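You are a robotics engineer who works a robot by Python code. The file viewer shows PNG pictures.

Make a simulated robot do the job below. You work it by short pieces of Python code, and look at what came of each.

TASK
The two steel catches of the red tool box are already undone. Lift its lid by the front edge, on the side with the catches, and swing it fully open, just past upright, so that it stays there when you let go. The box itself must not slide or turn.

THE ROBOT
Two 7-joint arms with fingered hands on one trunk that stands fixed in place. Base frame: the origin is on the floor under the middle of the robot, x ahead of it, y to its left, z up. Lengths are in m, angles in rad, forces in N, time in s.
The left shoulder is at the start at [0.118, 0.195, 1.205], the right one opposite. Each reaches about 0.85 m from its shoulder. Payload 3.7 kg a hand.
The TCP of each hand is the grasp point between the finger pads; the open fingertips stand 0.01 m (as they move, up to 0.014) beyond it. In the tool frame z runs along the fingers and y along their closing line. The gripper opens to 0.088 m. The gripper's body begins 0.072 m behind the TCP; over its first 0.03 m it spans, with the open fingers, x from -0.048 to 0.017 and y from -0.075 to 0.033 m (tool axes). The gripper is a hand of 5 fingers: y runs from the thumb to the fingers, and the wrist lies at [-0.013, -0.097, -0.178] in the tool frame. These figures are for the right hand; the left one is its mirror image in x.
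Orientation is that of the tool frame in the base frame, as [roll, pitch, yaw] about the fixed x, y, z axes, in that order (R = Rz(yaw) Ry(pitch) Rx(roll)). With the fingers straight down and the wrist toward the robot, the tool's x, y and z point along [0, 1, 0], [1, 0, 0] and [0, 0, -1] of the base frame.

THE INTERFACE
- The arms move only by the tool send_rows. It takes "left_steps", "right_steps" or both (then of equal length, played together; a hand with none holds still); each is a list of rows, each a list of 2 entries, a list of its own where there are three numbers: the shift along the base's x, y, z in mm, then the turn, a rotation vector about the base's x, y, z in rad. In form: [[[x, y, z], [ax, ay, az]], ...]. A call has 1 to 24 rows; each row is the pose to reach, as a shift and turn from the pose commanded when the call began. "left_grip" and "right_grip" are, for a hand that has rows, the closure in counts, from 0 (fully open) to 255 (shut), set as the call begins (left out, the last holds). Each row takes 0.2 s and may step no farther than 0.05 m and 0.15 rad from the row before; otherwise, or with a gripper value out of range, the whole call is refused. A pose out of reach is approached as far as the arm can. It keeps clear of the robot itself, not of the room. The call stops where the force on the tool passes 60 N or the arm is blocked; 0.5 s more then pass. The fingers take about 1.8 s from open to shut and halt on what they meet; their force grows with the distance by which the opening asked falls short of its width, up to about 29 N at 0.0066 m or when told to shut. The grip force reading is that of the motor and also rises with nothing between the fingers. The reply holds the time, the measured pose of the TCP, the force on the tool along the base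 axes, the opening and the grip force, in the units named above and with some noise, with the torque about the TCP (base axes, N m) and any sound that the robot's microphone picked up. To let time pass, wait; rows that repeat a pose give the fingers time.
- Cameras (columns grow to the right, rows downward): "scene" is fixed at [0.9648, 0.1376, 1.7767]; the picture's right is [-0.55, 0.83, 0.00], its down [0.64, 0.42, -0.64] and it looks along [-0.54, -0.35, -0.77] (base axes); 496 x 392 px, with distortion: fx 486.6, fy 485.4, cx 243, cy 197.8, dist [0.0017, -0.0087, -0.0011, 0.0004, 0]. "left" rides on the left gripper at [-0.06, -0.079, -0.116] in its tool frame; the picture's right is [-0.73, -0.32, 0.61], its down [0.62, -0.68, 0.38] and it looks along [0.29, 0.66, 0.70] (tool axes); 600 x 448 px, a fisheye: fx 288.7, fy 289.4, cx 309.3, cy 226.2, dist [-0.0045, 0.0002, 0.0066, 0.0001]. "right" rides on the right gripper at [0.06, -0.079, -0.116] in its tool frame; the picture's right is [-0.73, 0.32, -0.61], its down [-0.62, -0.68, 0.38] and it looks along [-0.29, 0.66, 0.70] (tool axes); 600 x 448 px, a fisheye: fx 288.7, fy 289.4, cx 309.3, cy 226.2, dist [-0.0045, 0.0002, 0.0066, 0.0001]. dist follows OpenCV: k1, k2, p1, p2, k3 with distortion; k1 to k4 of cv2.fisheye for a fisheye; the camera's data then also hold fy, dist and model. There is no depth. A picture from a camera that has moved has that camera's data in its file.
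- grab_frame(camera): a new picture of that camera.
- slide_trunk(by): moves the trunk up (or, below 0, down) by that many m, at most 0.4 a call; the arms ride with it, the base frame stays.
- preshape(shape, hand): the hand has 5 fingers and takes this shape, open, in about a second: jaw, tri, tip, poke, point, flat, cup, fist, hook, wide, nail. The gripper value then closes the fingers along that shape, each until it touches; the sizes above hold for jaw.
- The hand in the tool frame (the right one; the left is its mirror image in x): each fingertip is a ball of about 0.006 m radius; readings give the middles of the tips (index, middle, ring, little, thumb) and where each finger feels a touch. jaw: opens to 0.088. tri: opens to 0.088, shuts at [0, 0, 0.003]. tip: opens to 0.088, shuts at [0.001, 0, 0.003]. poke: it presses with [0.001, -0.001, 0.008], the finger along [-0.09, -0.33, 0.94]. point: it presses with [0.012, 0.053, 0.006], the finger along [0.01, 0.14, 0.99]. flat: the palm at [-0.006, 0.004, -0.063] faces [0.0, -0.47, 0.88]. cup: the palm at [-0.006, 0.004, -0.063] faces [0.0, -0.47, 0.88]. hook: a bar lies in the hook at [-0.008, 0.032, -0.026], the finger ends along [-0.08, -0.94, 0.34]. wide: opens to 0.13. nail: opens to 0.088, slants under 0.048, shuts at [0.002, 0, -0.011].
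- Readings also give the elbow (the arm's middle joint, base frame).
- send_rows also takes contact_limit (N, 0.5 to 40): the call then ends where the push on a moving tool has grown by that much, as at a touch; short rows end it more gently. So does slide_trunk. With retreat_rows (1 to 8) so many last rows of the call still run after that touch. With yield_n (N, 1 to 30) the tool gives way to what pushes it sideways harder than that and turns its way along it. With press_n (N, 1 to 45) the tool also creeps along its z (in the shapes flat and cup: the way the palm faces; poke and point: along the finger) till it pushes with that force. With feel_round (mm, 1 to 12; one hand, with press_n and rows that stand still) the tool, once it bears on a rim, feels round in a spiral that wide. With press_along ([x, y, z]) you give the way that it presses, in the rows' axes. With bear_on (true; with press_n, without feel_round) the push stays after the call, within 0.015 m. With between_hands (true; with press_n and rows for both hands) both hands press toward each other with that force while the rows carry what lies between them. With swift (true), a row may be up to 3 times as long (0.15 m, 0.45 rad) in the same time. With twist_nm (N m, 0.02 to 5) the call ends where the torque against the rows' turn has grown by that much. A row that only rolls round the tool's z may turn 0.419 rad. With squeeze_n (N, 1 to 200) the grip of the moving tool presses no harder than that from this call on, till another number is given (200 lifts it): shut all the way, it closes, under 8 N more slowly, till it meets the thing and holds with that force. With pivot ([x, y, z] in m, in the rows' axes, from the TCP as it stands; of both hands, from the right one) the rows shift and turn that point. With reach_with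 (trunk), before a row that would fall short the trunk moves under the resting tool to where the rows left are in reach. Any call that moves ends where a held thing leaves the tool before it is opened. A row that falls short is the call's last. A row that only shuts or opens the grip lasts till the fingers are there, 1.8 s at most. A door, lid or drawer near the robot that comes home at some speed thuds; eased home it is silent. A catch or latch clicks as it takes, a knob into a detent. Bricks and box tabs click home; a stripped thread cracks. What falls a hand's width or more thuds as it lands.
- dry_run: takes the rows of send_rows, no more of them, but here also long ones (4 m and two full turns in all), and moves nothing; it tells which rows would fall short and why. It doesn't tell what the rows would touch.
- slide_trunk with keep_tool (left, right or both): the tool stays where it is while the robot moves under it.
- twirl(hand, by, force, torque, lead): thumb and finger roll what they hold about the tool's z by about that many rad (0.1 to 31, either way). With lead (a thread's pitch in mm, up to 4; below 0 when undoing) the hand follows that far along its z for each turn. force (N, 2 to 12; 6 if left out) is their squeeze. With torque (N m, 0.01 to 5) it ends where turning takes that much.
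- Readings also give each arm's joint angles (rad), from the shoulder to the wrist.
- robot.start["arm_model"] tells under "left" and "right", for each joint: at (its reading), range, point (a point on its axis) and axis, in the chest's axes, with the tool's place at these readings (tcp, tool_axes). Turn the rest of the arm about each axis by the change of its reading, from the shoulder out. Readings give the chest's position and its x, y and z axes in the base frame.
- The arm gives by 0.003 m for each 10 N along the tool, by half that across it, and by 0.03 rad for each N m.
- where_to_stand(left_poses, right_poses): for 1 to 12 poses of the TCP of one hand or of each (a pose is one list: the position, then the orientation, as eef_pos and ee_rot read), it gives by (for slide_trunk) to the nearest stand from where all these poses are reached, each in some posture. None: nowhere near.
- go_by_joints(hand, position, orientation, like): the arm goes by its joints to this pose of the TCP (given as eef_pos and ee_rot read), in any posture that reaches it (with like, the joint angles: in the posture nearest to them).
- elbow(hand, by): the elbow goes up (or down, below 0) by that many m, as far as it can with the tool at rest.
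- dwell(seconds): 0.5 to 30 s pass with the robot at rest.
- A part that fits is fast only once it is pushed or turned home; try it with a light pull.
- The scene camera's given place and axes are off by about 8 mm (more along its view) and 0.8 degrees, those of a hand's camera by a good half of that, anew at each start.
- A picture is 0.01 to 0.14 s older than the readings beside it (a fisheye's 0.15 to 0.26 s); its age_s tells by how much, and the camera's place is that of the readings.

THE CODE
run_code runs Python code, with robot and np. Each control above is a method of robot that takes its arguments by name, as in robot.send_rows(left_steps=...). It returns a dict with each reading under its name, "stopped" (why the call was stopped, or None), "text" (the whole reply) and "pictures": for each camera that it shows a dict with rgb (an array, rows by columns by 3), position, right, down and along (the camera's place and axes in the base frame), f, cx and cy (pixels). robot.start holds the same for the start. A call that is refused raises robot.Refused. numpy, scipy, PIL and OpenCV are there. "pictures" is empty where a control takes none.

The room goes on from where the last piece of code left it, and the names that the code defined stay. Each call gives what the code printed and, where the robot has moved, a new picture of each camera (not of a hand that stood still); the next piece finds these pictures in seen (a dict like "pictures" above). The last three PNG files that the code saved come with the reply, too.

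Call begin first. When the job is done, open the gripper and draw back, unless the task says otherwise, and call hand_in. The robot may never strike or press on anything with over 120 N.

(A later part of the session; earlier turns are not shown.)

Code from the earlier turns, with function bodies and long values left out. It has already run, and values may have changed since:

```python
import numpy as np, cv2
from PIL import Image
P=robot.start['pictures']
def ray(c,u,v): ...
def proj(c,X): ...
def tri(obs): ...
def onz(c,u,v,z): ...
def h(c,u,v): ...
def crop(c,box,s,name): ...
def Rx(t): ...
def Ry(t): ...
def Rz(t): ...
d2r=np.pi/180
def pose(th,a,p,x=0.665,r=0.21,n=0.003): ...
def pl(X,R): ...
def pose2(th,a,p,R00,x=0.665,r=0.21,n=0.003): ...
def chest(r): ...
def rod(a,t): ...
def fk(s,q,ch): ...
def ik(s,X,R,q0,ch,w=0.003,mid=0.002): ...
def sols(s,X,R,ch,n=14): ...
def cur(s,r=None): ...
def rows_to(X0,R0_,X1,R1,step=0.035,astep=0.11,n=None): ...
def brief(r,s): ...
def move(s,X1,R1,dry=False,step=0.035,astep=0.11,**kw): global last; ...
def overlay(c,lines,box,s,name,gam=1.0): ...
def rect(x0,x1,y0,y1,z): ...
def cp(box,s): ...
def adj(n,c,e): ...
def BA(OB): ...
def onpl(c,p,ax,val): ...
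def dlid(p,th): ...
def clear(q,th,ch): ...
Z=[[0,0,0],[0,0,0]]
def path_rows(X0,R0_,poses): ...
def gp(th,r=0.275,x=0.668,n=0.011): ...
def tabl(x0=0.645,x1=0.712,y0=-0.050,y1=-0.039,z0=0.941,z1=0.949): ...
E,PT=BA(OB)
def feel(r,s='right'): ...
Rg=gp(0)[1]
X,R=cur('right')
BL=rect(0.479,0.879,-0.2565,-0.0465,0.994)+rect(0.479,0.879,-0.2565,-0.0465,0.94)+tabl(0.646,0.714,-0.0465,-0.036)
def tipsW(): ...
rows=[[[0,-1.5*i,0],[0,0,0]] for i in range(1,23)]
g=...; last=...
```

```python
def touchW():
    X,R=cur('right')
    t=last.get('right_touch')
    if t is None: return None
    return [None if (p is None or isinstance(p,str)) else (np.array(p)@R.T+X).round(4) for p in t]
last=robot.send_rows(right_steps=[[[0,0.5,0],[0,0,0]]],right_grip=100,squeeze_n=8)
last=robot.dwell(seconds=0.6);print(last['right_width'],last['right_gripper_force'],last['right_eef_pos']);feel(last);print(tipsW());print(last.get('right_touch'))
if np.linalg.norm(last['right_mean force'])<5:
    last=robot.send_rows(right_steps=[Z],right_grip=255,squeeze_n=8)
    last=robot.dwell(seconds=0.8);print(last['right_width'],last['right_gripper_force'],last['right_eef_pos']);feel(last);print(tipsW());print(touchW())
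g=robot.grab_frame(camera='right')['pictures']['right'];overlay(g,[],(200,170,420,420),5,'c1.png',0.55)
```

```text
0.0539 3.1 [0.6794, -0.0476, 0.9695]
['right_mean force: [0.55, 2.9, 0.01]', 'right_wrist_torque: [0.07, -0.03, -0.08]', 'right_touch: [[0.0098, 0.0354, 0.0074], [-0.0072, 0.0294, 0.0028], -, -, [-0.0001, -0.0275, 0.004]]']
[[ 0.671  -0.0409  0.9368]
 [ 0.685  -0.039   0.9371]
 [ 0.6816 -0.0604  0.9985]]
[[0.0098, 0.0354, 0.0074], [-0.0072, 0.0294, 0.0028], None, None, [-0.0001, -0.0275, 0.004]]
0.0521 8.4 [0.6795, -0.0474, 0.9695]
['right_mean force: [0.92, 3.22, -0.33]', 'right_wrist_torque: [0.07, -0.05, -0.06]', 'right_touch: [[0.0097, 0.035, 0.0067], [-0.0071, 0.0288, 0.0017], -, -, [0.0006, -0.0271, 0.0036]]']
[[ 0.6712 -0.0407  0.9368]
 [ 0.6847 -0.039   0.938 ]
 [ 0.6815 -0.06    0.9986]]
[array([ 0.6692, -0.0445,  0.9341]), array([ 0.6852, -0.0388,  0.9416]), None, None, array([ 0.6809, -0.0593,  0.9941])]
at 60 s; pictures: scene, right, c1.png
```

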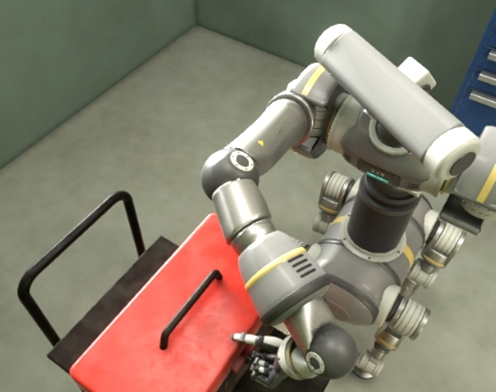

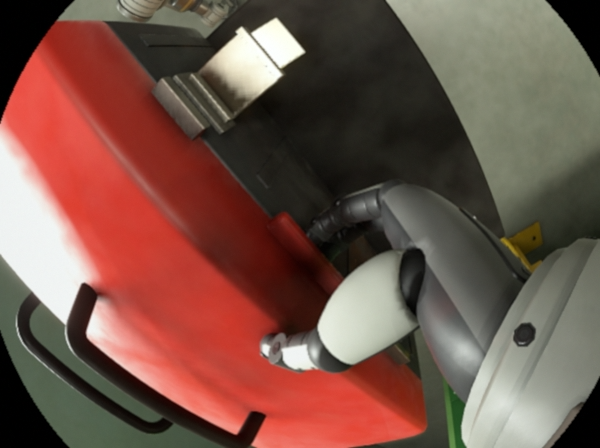

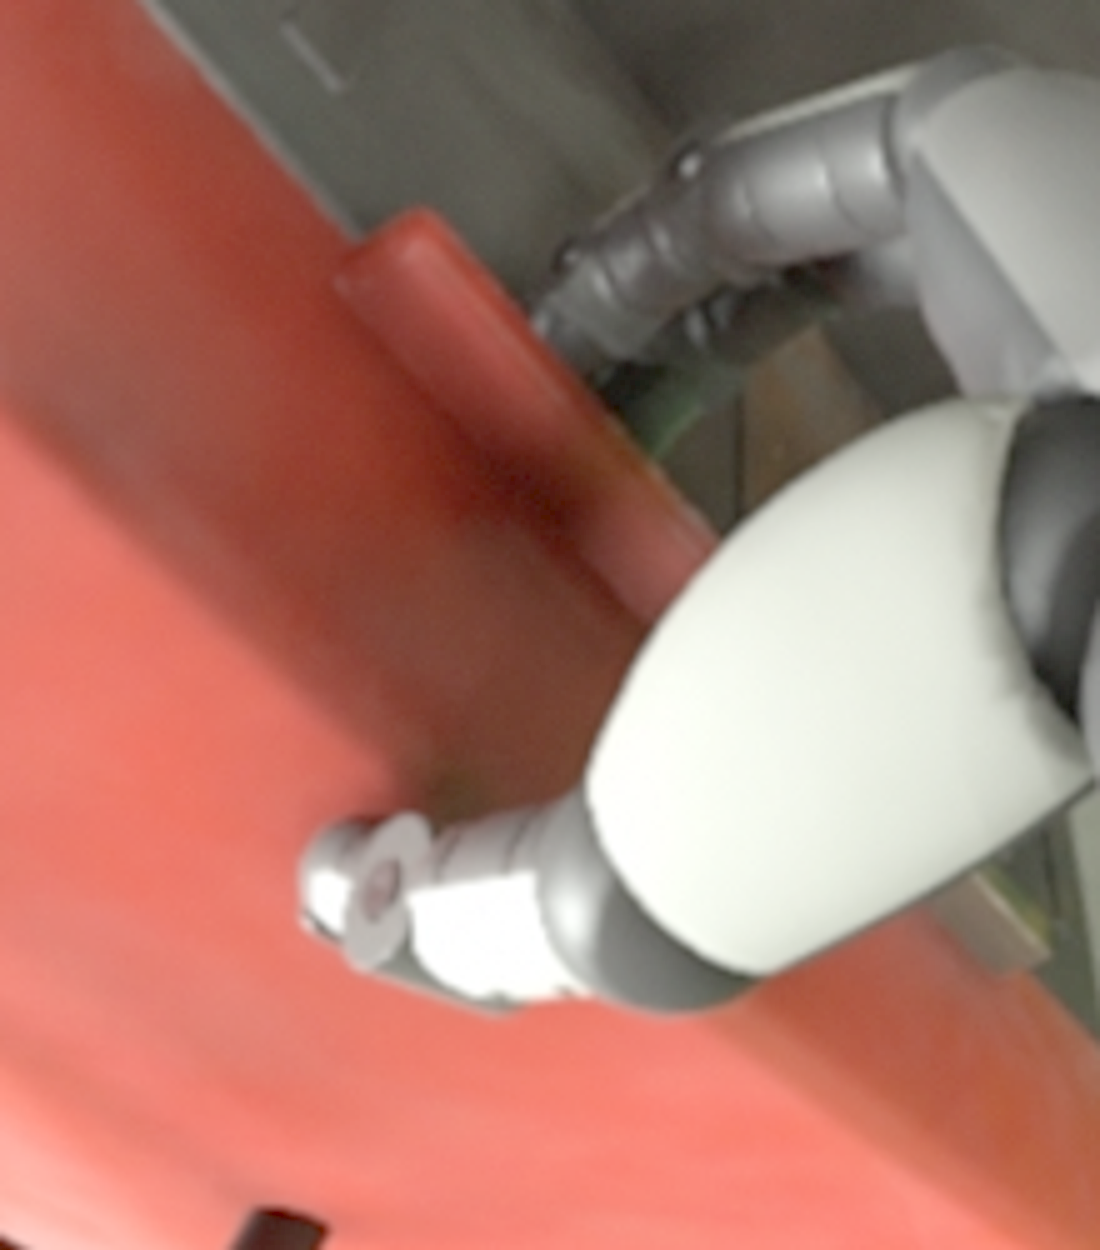

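```python
H=np.array([0,-0.2565,0.938]);TH=0.0;LOG=[]
def state():
    X,R=cur('right');F=np.array(last.get('right_mean force',last['right_wrist_force']))
    Fl=Rx(TH*d2r).T@F; Xl=Rx(TH*d2r).T@(X-H)
    t=touchW(); tl=[None if p is None else (Rx(TH*d2r).T@(p-H)*1000).round(1)[1:].tolist() for p in t] if t else None
    print(f"th {TH:.1f} F(x,r,n) {Fl.round(1)} Xl {(Xl*1000).round(1)} w {last['right_width']} gf {last['right_gripper_force']} T {last['right_wrist_torque']} elb {last['right_elbow']} clr {clear(np.array(last['right_joint angles']),TH,chest(last)):.3f} touch {[tl[i] for i in (0,1,4)] if tl else None}")
    LOG.append((TH,X,F,Fl));return Fl
def arc(dth,dr=0.0,dx=0.0,n=3,**kw):
    global TH,last
    X,R=cur('right');rows=[]
    for i in range(1,n+1):
        a=dth*i/n*d2r; v=X-H
        s=Rx(a)@v-v+Rx(TH*d2r+a)@np.array([dx,dr,0])*1e-3*i/n
        rows.append([list(map(float,s*1000)),[float(a),0,0]])
    r=robot.send_rows(right_steps=rows,**kw)
    snd=[l for l in r['text'].split('\n') if not l.startswith(('left','right','clock','chest','trunk'))]
    if snd: print(snd)
    last=robot.dwell(seconds=0.6)
    if r['stopped']:
        X2,_=cur('right');v=X-H;v2=X2-H;TH+=(np.arctan2(v2[2],v2[1])-np.arctan2(v[2],v[1]))/d2r
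    else: TH+=dth
    return state(),r['stopped']
state()
Fl,st=arc(0,dr=0.7,n=1)
for i in range(3):
    Fl,st=arc(3,dr=float(np.clip((Fl[1]-1.0)*0.25,-0.6,0.6)),contact_limit=12)
    if st or abs(Fl[1])>6 or last['right_width']<0.045: break
```

```text
th 0.0 F(x,r,n) [ 0.9  3.2 -0.3] Xl [679.5 209.1  31.5] w 0.0521 gf 8.4 T [0.07, -0.05, -0.06] elb [0.5276, -0.1731, 1.1841] clr 0.149 touch [[212.0, -3.9], [217.7, 3.6], [197.2, 56.1]]
th 0.0 F(x,r,n) [0.7 2.7 0.2] Xl [679.5 209.1  31.4] w 0.052 gf 7.8 T [0.07, 0.01, -0.07] elb [0.5276, -0.1731, 1.1841] clr 0.150 touch [[211.1, -4.3], [217.8, 3.3], [197.2, 55.5]]
th 3.0 F(x,r,n) [ 0.6  2.  -2.2] Xl [679.1 208.9  31.9] w 0.0512 gf 7.9 T [-0.01, -0.04, -0.01] elb [0.5264, -0.1846, 1.1895] clr 0.150 touch [[216.7, 3.8], [216.9, 3.2], [196.9, 56.1]]
th 6.0 F(x,r,n) [ 0.3  0.6 -1.8] Xl [679.4 210.1  31.3] w 0.0508 gf 8.0 T [-0.03, -0.06, 0.03] elb [0.5215, -0.1964, 1.1976] clr 0.151 touch [[218.0, 2.3], [218.2, 3.3], [198.1, 55.5]]
th 9.0 F(x,r,n) [ 0.1 -0.  -2.4] Xl [678.5 209.9  31.4] w 0.0508 gf 8.0 T [-0.06, -0.05, -0.04] elb [0.5199, -0.2107, 1.2022] clr 0.153 touch [[217.3, 3.5], [218.0, 2.9], [198.4, 56.5]]
at 66 s; pictures: scene, right
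```

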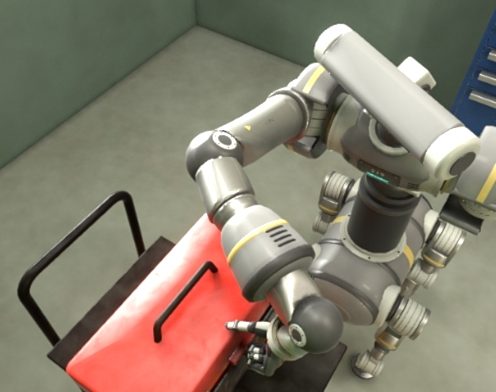

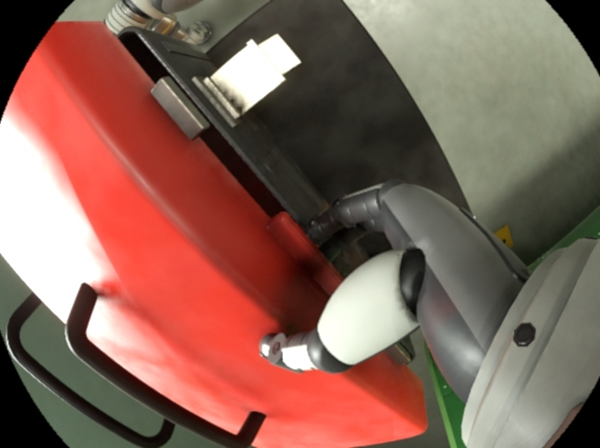

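```python
for i in range(8):
    Fl,st=arc(5,dr=float(np.clip((Fl[1]-0.5)*0.35,-0.9,0.9)),dx=float(np.clip(Fl[0]*0.2,-0.4,0.4)),n=4,contact_limit=8)
    if st or np.abs(Fl).max()>5 or last['right_width']<0.046 or clear(np.array(last['right_joint angles']),TH+5,chest(last))<0.105: break
```

```text
th 14.0 F(x,r,n) [-0.   1.4 -1.6] Xl [679.2 209.3  30.8] w 0.0501 gf 7.6 T [-0.1, -0.01, -0.01] elb [0.5162, -0.2302, 1.2112] clr 0.155 touch [[215.4, 2.9], [217.1, 3.9], [197.8, 55.6]]
th 19.0 F(x,r,n) [-1.4  0.2 -2.1] Xl [678.6 209.4  32.9] w 0.0502 gf 7.6 T [-0.07, -0.01, 0.0] elb [0.5124, -0.2471, 1.2175] clr 0.156 touch [[215.9, 4.5], [217.3, 6.3], [196.7, 57.8]]
th 24.0 F(x,r,n) [ 0.5  1.  -1.1] Xl [678.7 209.7  31. ] w 0.0505 gf 7.9 T [-0.09, -0.03, -0.08] elb [0.5061, -0.2724, 1.222] clr 0.157 touch [[215.9, 2.8], [217.4, 2.7], [197.9, 55.0]]
th 29.0 F(x,r,n) [-0.4  1.8 -1.6] Xl [679.2 209.8  31.7] w 0.0505 gf 7.8 T [-0.09, -0.05, -0.02] elb [0.4996, -0.2935, 1.2213] clr 0.159 touch [[216.8, 3.7], [217.5, 4.4], [198.1, 56.2]]
th 34.0 F(x,r,n) [-0.  -1.7 -1.6] Xl [679.5 210.9  32.6] w 0.0505 gf 7.8 T [-0.09, -0.01, -0.03] elb [0.4912, -0.3122, 1.2218] clr 0.160 touch [[216.8, 4.7], [218.7, 5.1], [199.0, 56.8]]
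th 39.0 F(x,r,n) [-0.1  0.2 -0.8] Xl [679.5 210.5  32.7] w 0.0505 gf 8.3 T [-0.09, -0.03, 0.01] elb [0.4826, -0.331, 1.2181] clr 0.161 touch [[216.9, 4.1], [218.0, 6.1], [198.7, 57.1]]
th 44.0 F(x,r,n) [-0.6  1.  -0.5] Xl [679.5 210.5  32.2] w 0.0505 gf 8.2 T [-0.15, -0.04, -0.03] elb [0.4761, -0.3496, 1.214] clr 0.161 touch [[216.6, 4.3], [218.4, 5.0], [198.4, 57.4]]
th 49.0 F(x,r,n) [ 0.5  0.2 -0.5] Xl [679.5 211.1  32. ] w 0.0504 gf 7.9 T [-0.12, -0.02, -0.01] elb [0.4669, -0.3708, 1.2098] clr 0.162 touch [[218.5, 4.1], [218.7, 4.9], [198.7, 56.4]]
at 81 s; pictures: scene, right
```

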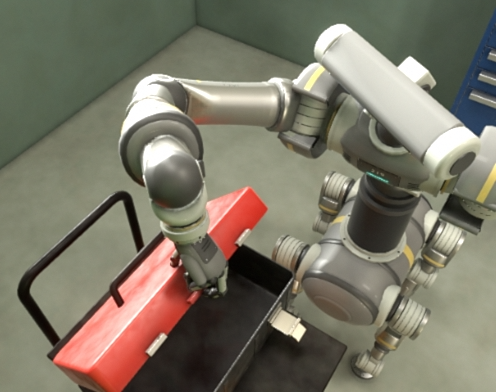

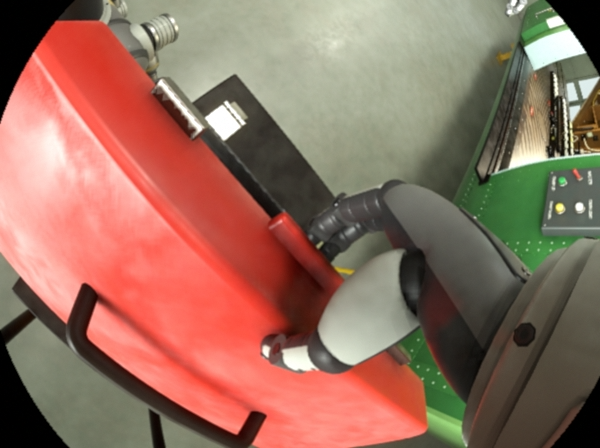

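```python
for i in range(8):
    Fl,st=arc(5,dr=float(np.clip((Fl[1]-0.3)*0.3,-0.9,0.9))+0.1,dx=float(np.clip(Fl[0]*0.2,-0.4,0.4)),n=4,contact_limit=5)
    if st or np.abs(Fl).max()>5 or last['right_width']<0.046 or clear(np.array(last['right_joint angles']),TH+5,chest(last))<0.105: break
```

```text
th 54.0 F(x,r,n) [0.2 0.8 0.4] Xl [680.1 209.6  31. ] w 0.0504 gf 8.1 T [-0.09, -0.03, -0.02] elb [0.4556, -0.3868, 1.2022] clr 0.162 touch [[216.1, 3.0], [217.3, 3.4], [197.1, 56.4]]
th 59.0 F(x,r,n) [0.7 0.2 0.1] Xl [679.  210.3  32.5] w 0.0504 gf 7.8 T [-0.09, 0.04, -0.05] elb [0.4502, -0.4027, 1.199] clr 0.164 touch [[216.2, 5.9], [217.7, 5.5], [198.3, 57.5]]
th 64.0 F(x,r,n) [-0.7  0.3  0.1] Xl [680.3 208.8  32. ] w 0.05 gf 7.9 T [-0.04, 0.02, -0.03] elb [0.4348, -0.4161, 1.1931] clr 0.163 touch [[213.6, 4.4], [216.0, 4.8], [196.6, 57.4]]
th 69.0 F(x,r,n) [-1.9 -0.5  0.3] Xl [680.1 211.2  33.5] w 0.05 gf 7.5 T [-0.06, 0.0, 0.01] elb [0.4298, -0.4267, 1.1834] clr 0.162 touch [[216.6, 6.2], [219.8, 6.6], [198.6, 59.7]]
th 74.0 F(x,r,n) [1.6 1.9 1. ] Xl [679.1 210.7  33.3] w 0.05 gf 7.9 T [-0.05, 0.01, -0.04] elb [0.4195, -0.4414, 1.175] clr 0.160 touch [[215.6, 6.0], [217.9, 5.7], [198.3, 58.4]]
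th 79.0 F(x,r,n) [0.2 0.7 0.7] Xl [678.5 210.8  32.3] w 0.0502 gf 8.0 T [-0.05, 0.0, -0.03] elb [0.4092, -0.4469, 1.1655] clr 0.158 touch [[216.6, 5.2], [218.2, 5.6], [198.3, 56.8]]
th 84.0 F(x,r,n) [ 0.3 -0.6  0.7] Xl [678.6 210.4  32.4] w 0.05 gf 7.7 T [-0.05, 0.02, -0.02] elb [0.4039, -0.4555, 1.1572] clr 0.153 touch [[216.2, 5.2], [218.0, 5.9], [197.7, 58.2]]
th 89.0 F(x,r,n) [0.2 1.  1.1] Xl [679.5 210.1  32.9] w 0.0496 gf 7.7 T [0.02, 0.0, 0.01] elb [0.3983, -0.4615, 1.1478] clr 0.147 touch [[214.6, 5.5], [217.9, 6.9], [197.9, 58.1]]
at 95 s; pictures: scene, right
```

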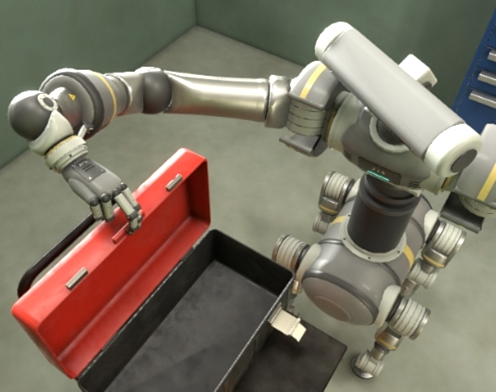

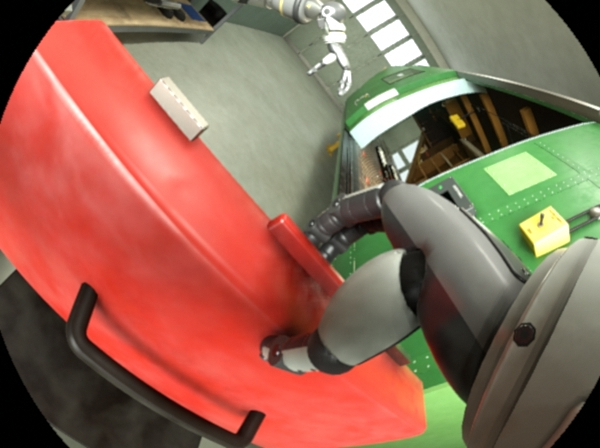

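```python
for i in range(24):
    Fl,st=arc(1.0,dr=float(np.clip((Fl[1]-0.3)*0.15,-0.4,0.4)),dx=float(np.clip(Fl[0]*0.1,-0.2,0.2)),n=2,contact_limit=3)
    if st or Fl[2]<-0.3 or np.abs(Fl).max()>4 or last['right_width']<0.046 or clear(np.array(last['right_joint angles']),TH+1,chest(last))<0.1: break
```

```text
th 90.0 F(x,r,n) [-0.8 -0.3  1.2] Xl [679.  210.6  32.7] w 0.0496 gf 8.5 T [-0.05, 0.01, 0.01] elb [0.3948, -0.4651, 1.1465] clr 0.146 touch [[216.0, 6.3], [218.2, 6.0], [198.2, 58.5]]
th 91.0 F(x,r,n) [-0.3  1.3  2. ] Xl [679.3 210.2  33.1] w 0.0496 gf 7.7 T [-0.06, -0.01, 0.0] elb [0.3943, -0.4652, 1.1426] clr 0.145 touch [[215.0, 5.5], [218.2, 7.2], [197.8, 58.3]]
th 92.0 F(x,r,n) [ 0.1 -0.2  1.5] Xl [678.4 210.2  33.5] w 0.0496 gf 7.4 T [0.01, 0.0, -0.06] elb [0.3915, -0.466, 1.1421] clr 0.143 touch [[215.0, 5.5], [218.3, 7.4], [197.8, 59.0]]
th 93.0 F(x,r,n) [-1.  -1.   1.5] Xl [679.7 212.1  33.3] w 0.0495 gf 8.0 T [-0.06, 0.0, 0.02] elb [0.3904, -0.4656, 1.1377] clr 0.141 touch [[216.8, 6.6], [220.0, 6.9], [199.6, 58.7]]
th 94.0 F(x,r,n) [-0.5 -0.4  1.5] Xl [679.9 211.1  33.9] w 0.0495 gf 7.9 T [-0.07, 0.02, -0.01] elb [0.39, -0.4665, 1.1389] clr 0.140 touch [[216.6, 7.3], [218.5, 8.1], [198.8, 60.8]]
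th 95.0 F(x,r,n) [-0.2  0.8  1.5] Xl [679.7 209.2  34.4] w 0.0495 gf 7.7 T [-0.03, -0.01, 0.0] elb [0.3894, -0.4703, 1.1365] clr 0.139 touch [[214.0, 7.4], [216.9, 7.2], [197.1, 60.0]]
th 96.0 F(x,r,n) [1.  1.6 2. ] Xl [679.5 210.7  32.4] w 0.0495 gf 8.1 T [-0.02, -0.01, 0.0] elb [0.3888, -0.4691, 1.1362] clr 0.137 touch [[215.2, 5.3], [217.9, 6.0], [198.1, 58.6]]
th 97.0 F(x,r,n) [0.3 0.7 1.9] Xl [679.8 209.6  32.5] w 0.0495 gf 8.1 T [-0.08, 0.0, 0.01] elb [0.3866, -0.47, 1.13] clr 0.135 touch [[214.0, 6.8], [216.6, 6.2], [196.7, 59.4]]
th 98.0 F(x,r,n) [0.5 0.1 1.9] Xl [678.4 209.8  32.4] w 0.0495 gf 7.9 T [-0.06, 0.03, 0.02] elb [0.3886, -0.4727, 1.1325] clr 0.134 touch [[214.1, 6.4], [217.4, 6.1], [197.0, 58.1]]
th 99.0 F(x,r,n) [-0.3 -0.1  2.2] Xl [679.4 210.5  33.2] w 0.0495 gf 8.2 T [-0.06, 0.0, 0.0] elb [0.3835, -0.4735, 1.1279] clr 0.132 touch [[213.9, 6.9], [218.9, 7.2], [197.7, 59.9]]
th 100.0 F(x,r,n) [0.9 0.6 1.8] Xl [679.2 209.6  33.5] w 0.0498 gf 7.6 T [-0.03, 0.07, -0.07] elb [0.384, -0.4723, 1.1293] clr 0.131 touch [[212.6, 7.1], [218.5, 8.2], [197.4, 60.2]]
th 101.0 F(x,r,n) [ 1.9 -0.1  2.3] Xl [679.6 210.2  33.2] w 0.0498 gf 8.3 T [-0.09, 0.03, -0.03] elb [0.3858, -0.4748, 1.1279] clr 0.129 touch [[214.7, 7.1], [217.6, 7.0], [197.4, 59.4]]
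th 102.0 F(x,r,n) [ 0.6 -1.9  2. ] Xl [678.7 211.1  32.9] w 0.0498 gf 8.3 T [-0.15, 0.02, -0.07] elb [0.3824, -0.4759, 1.1224] clr 0.128 touch [[214.6, 6.4], [218.8, 7.5], [197.3, 59.3]]
th 103.0 F(x,r,n) [ 1.9 -0.4  2.1] Xl [678.9 210.7  32.8] w 0.0498 gf 8.5 T [-0.07, 0.04, -0.06] elb [0.3825, -0.4781, 1.122] clr 0.126 touch [[214.5, 6.4], [219.3, 6.0], [197.5, 59.7]]
th 104.0 F(x,r,n) [1.2 1.3 0.6] Xl [679.4 210.4  31.6] w 0.0503 gf 8.5 T [-0.13, -0.03, -0.04] elb [0.3854, -0.4735, 1.1187] clr 0.124 touch [[214.7, 4.3], [219.2, 6.0], [198.4, 57.1]]
["stopped in row 2 (right hand): the force on the tool changed by as much as was asked; the commanded pose now lies on the row's line, as far along as the tool got"]
th 104.3 F(x,r,n) [-0.6  1.7 -0.7] Xl [679.4 211.7  31.8] w 0.0524 gf 7.9 T [-0.2, -0.03, -0.02] elb [0.3803, -0.4752, 1.1177] clr 0.123 touch [[217.1, 3.9], [219.3, 5.0], [199.3, 58.4]]
at 118 s; pictures: scene, right
```

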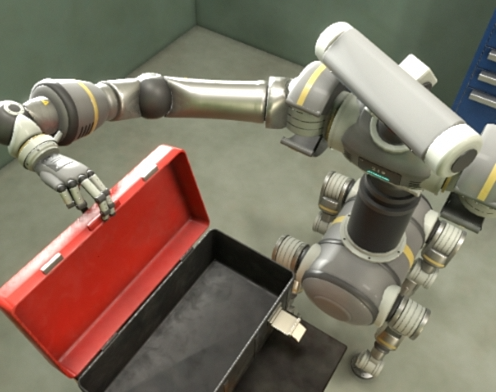

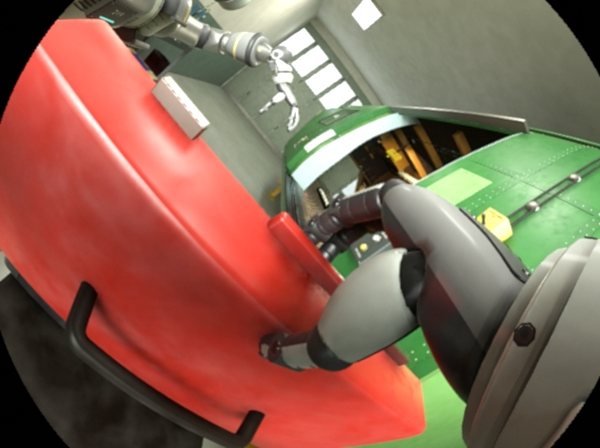

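```python
for g in (85,60,30):
    last=robot.send_rows(right_steps=[Z],right_grip=g)
    print([l for l in last['text'].split('\n') if not l.startswith(('left','right','clock','chest','trunk'))])
    last=robot.dwell(seconds=0.6);state()
```

```text
[]
th 104.3 F(x,r,n) [ 0.2  0.2 -0.4] Xl [679.7 210.   34. ] w 0.0596 gf 0.0 T [-0.03, 0.04, 0.02] elb [0.3849, -0.4783, 1.1204] clr 0.124 touch None
[]
th 104.3 F(x,r,n) [-0.1  0.  -0.3] Xl [679.7 210.   34. ] w 0.069 gf 0.1 T [-0.01, -0.01, 0.0] elb [0.3816, -0.4762, 1.1192] clr 0.124 touch None
[]
th 104.3 F(x,r,n) [0.  0.5 0.4] Xl [679.7 210.   34. ] w 0.079 gf 0.2 T [-0.01, 0.01, -0.01] elb [0.3816, -0.4762, 1.1192] clr 0.124 touch None
at 123 s; pictures: scene, right
```

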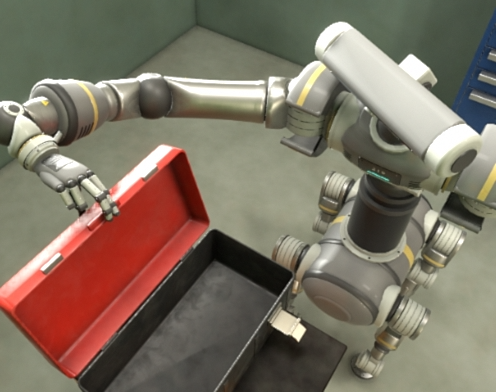

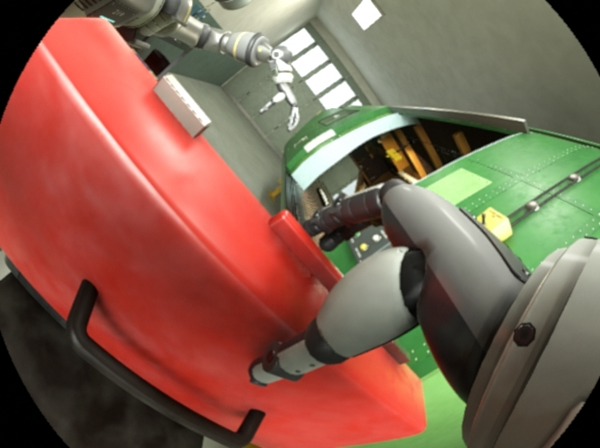

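```python
X,R=cur('right');u=Rx(TH*d2r)@np.array([0,1,0.])
X1=X+u*0.05+np.array([-0.01,0,0])
move('right',X1,R,dry=True,step=0.006)
move('right',X1,R,step=0.006,contact_limit=2.5)
if not last['stopped']:
    X2=np.array([0.54,-0.40,1.29])
    t=robot.dry_run(right_steps=rows_to(*cur('right'),X2,Rx(-0.3)@R,step=0.02))['text'];print(t)
    if 'fall short' not in t: move('right',X2,Rx(-0.3)@R,step=0.02,right_grip=0)
last=robot.dwell(seconds=3)
print([l for l in last['text'].split('\n') if not l.startswith(('left','right','clock','chest','trunk'))])
```

```text
every row is in reach
right fingertips at the last pose, as now bent (base frame): [[0.66, -0.312, 1.202], [0.675, -0.313, 1.204], [0.683, -0.383, 1.221], [0.691, -0.387, 1.226], [0.673, -0.388, 1.155]]
right pos [ 0.6683 -0.3534  1.1811] rot [2.57, 0.172, 3.098] F [-0.5, -0.1, -0.3] w 0.0788 gf 0.1 q [2.246, 1.051, -1.131, 0.993, -0.574, 1.738, 1.857] elb [0.3899, -0.4691, 1.1418] stop None
every row is in reach
right fingertips at the last pose, as now bent (base frame): [[0.532, -0.355, 1.298], [0.546, -0.354, 1.3], [0.555, -0.417, 1.337], [0.563, -0.419, 1.343], [0.545, -0.441, 1.276]]
right pos [ 0.5432 -0.3992  1.2875] rot [2.872, 0.174, -3.133] F [0.1, 0.0, 0.2] w 0.0813 gf 0.1 q [2.824, 1.147, -1.457, 1.07, -0.609, 2.016, 2.058] elb [0.3246, -0.4854, 1.2143] stop None
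[]
at 131 s; pictures: scene, right
```

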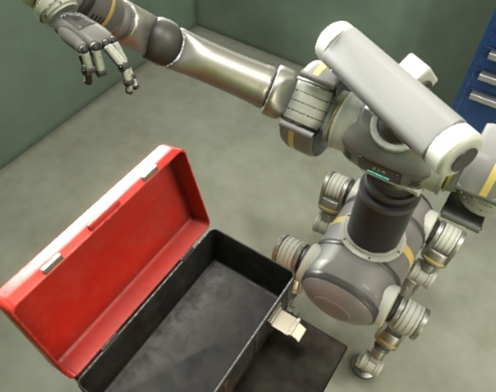

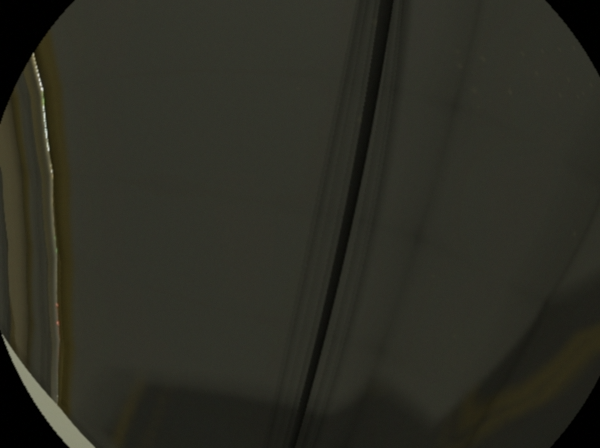

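```python
CH=chest(last);q=np.array(last['right_joint angles'])
q2=q.copy();q2[5]=1.45;q2[3]=1.35;q2[0]=2.6
for s in np.linspace(0,1,5):
    X_,R_t,js=fk('right',q+(q2-q)*s,CH);print(X_.round(3),js[3].round(2),js[5].round(2),dlid(X_,104).round(3))
X2,R2_,_=fk('right',q2,CH)
t=robot.dry_run(right_steps=rows_to(*cur('right'),X2,R2_,step=0.02,astep=0.08))['text'];print(t)
if 'fall short' not in t and X2[2]>1.27 and X2[0]<0.75: move('right',X2,R2_,step=0.02,astep=0.08)
last=robot.dwell(seconds=1);feel(last)
gs=robot.grab_frame(camera='scene')['pictures']['scene']
def lidl(th):
    o=[]
    for n in (0.002,0.056):
        o+= [(H+Rx(th*d2r)@a,H+Rx(th*d2r)@b) for a,b in rect(0.479,0.879,0,0.21,n)]
    return o
overlay(adj('scene',gs,E),lidl(104)+rect(0.479,0.879,-0.2565,-0.0465,0.938),(0,120,360,392),3,'c1.png',0.7)
a=P['scene']['rgb'][270:392,220:360];b=gs['rgb'][270:392,220:360]
Image.fromarray(np.hstack([a,b])).resize((1400,610),Image.BICUBIC).save('c2.png')
def shift(a,b,box):
    x0,y0,x1,y1=box;A=cv2.cvtColor(a,cv2.COLOR_RGB2GRAY).astype(np.float32);B=cv2.cvtColor(b,cv2.COLOR_RGB2GRAY).astype(np.float32)
    m=cv2.matchTemplate(B[y0-5:y1+5,x0-5:x1+5],A[y0:y1,x0:x1],cv2.TM_CCOEFF_NORMED);iy,ix=np.unravel_index(m.argmax(),m.shape)
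    f=lambda l,c,r:0.5*(l-r)/(l-2*c+r)
    return ix-5+f(*m[iy,ix-1:ix+2]),iy-5+f(*m[iy-1:iy+2,ix]),m.max()
print('near catch shift px',shift(P['scene']['rgb'],gs['rgb'],(280,316,310,345)),'cart corner',shift(P['scene']['rgb'],gs['rgb'],(332,338,350,358)))
```

```text
[ 0.544 -0.4    1.288] [ 0.32 -0.49  1.21] [ 0.53 -0.54  1.43] 0.164
[ 0.572 -0.374  1.277] [ 0.33 -0.49  1.21] [ 0.55 -0.52  1.42] 0.147
[ 0.598 -0.349  1.264] [ 0.33 -0.49  1.2 ] [ 0.57 -0.5   1.4 ] 0.129
[ 0.621 -0.324  1.25 ] [ 0.34 -0.49  1.19] [ 0.58 -0.48  1.38] 0.11
[ 0.642 -0.299  1.236] [ 0.34 -0.49  1.18] [ 0.6  -0.46  1.36] 0.094
every row is in reach
right fingertips at the last pose, as now bent (base frame): [[0.634, -0.252, 1.254], [0.649, -0.253, 1.256], [0.645, -0.325, 1.283], [0.652, -0.329, 1.289], [0.637, -0.344, 1.217]]
['right_mean force: [-0.05, 0.0, 0.05]', 'right_wrist_torque: [0.01, -0.02, 0.02]']
near catch shift px (np.float64(0.05649615824222565), np.float64(0.003152121789753437), np.float32(0.96758074)) cart corner (np.float64(-0.005014500580728054), np.float64(-0.027175555005669594), np.float32(0.9970261))
at 134 s; pictures: scene, c1.png, c2.png
```

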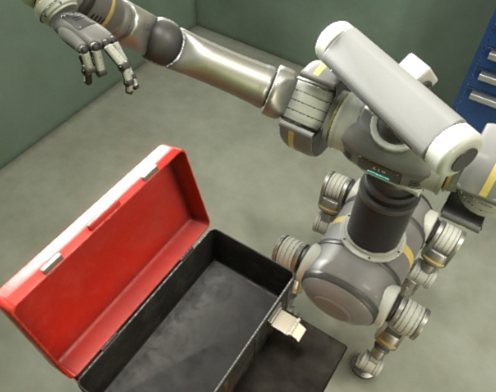

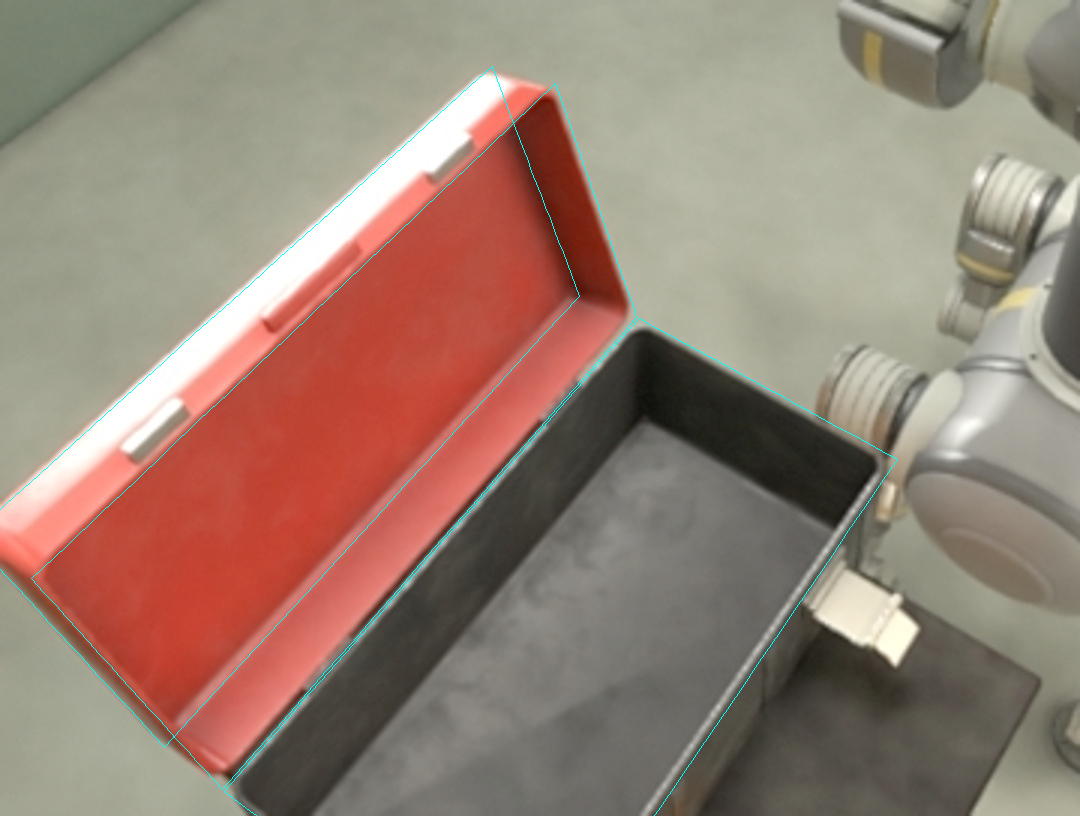

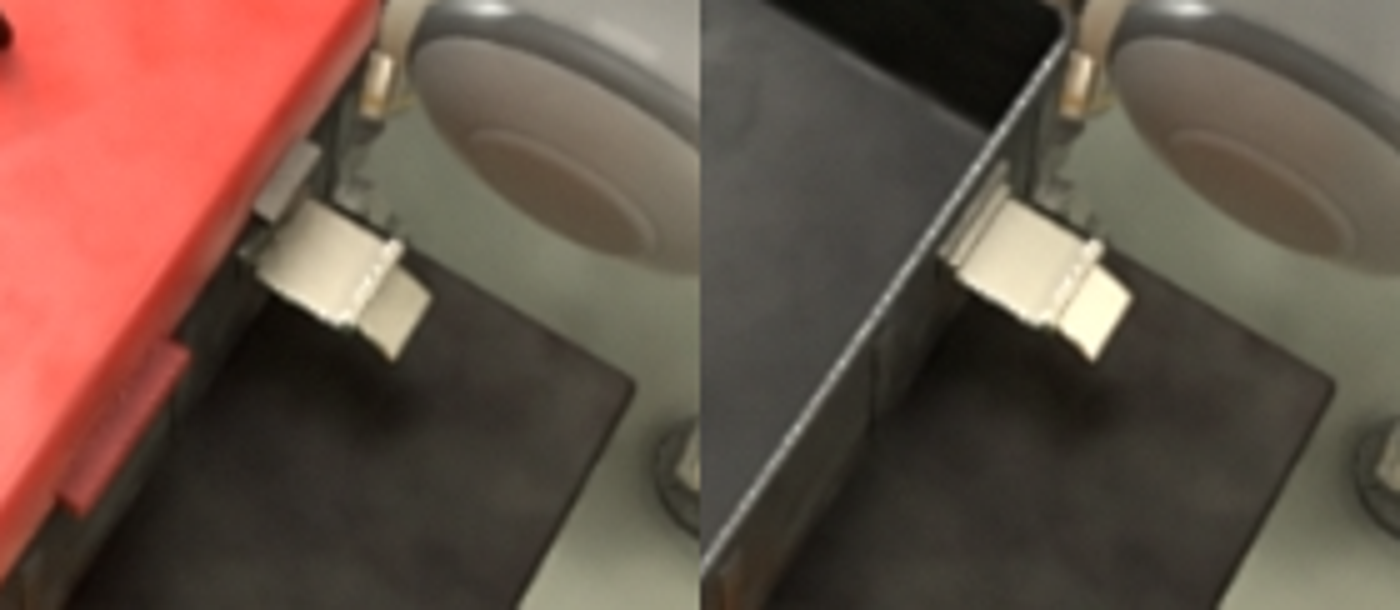

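```python
q2=q.copy();q2[5]=1.4;q2[3]=1.2;q2[1]=1.35
X2,R2_,_=fk('right',q2,CH);print(X2,dlid(X2,104))
t=robot.dry_run(right_steps=rows_to(*cur('right'),X2,R2_,step=0.02,astep=0.08))['text'];print(t)
if 'fall short' not in t and X2[2]>1.27 and X2[0]<0.75: move('right',X2,R2_,step=0.02,astep=0.08)
last=robot.dwell(seconds=2);feel(last)
```

```text
[ 0.5971 -0.4364  1.3275] 0.2123981180889633
every row is in reach
right fingertips at the last pose, as now bent (base frame): [[0.599, -0.394, 1.357], [0.612, -0.4, 1.362], [0.581, -0.471, 1.366], [0.585, -0.478, 1.372], [0.586, -0.473, 1.298]]
right pos [ 0.5932 -0.4362  1.3308] rot [2.389, 0.39, 2.554] F [0.8, -0.2, 1.1] w 0.0813 gf 0.0 q [2.674, 1.339, -1.206, 1.199, -0.693, 1.442, 2.117] elb [0.2849, -0.5117, 1.1636] stop None
['right_mean force: [0.19, 0.08, -0.01]', 'right_wrist_torque: [0.0, 0.01, -0.01]']
at 142 s; pictures: scene, right
```

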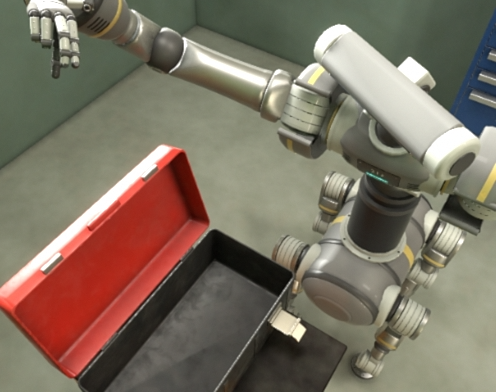

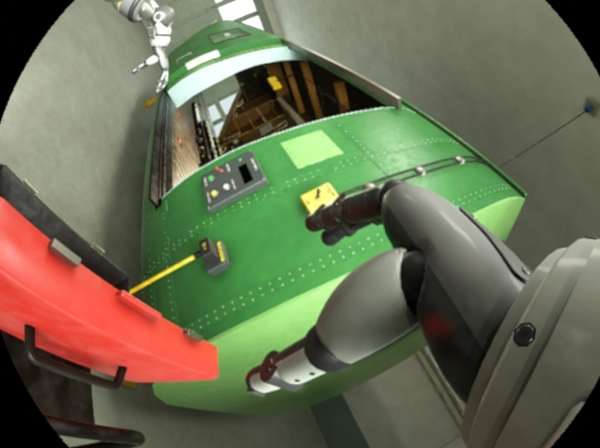

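Request:
hand_in()

```text
Handed in.
```

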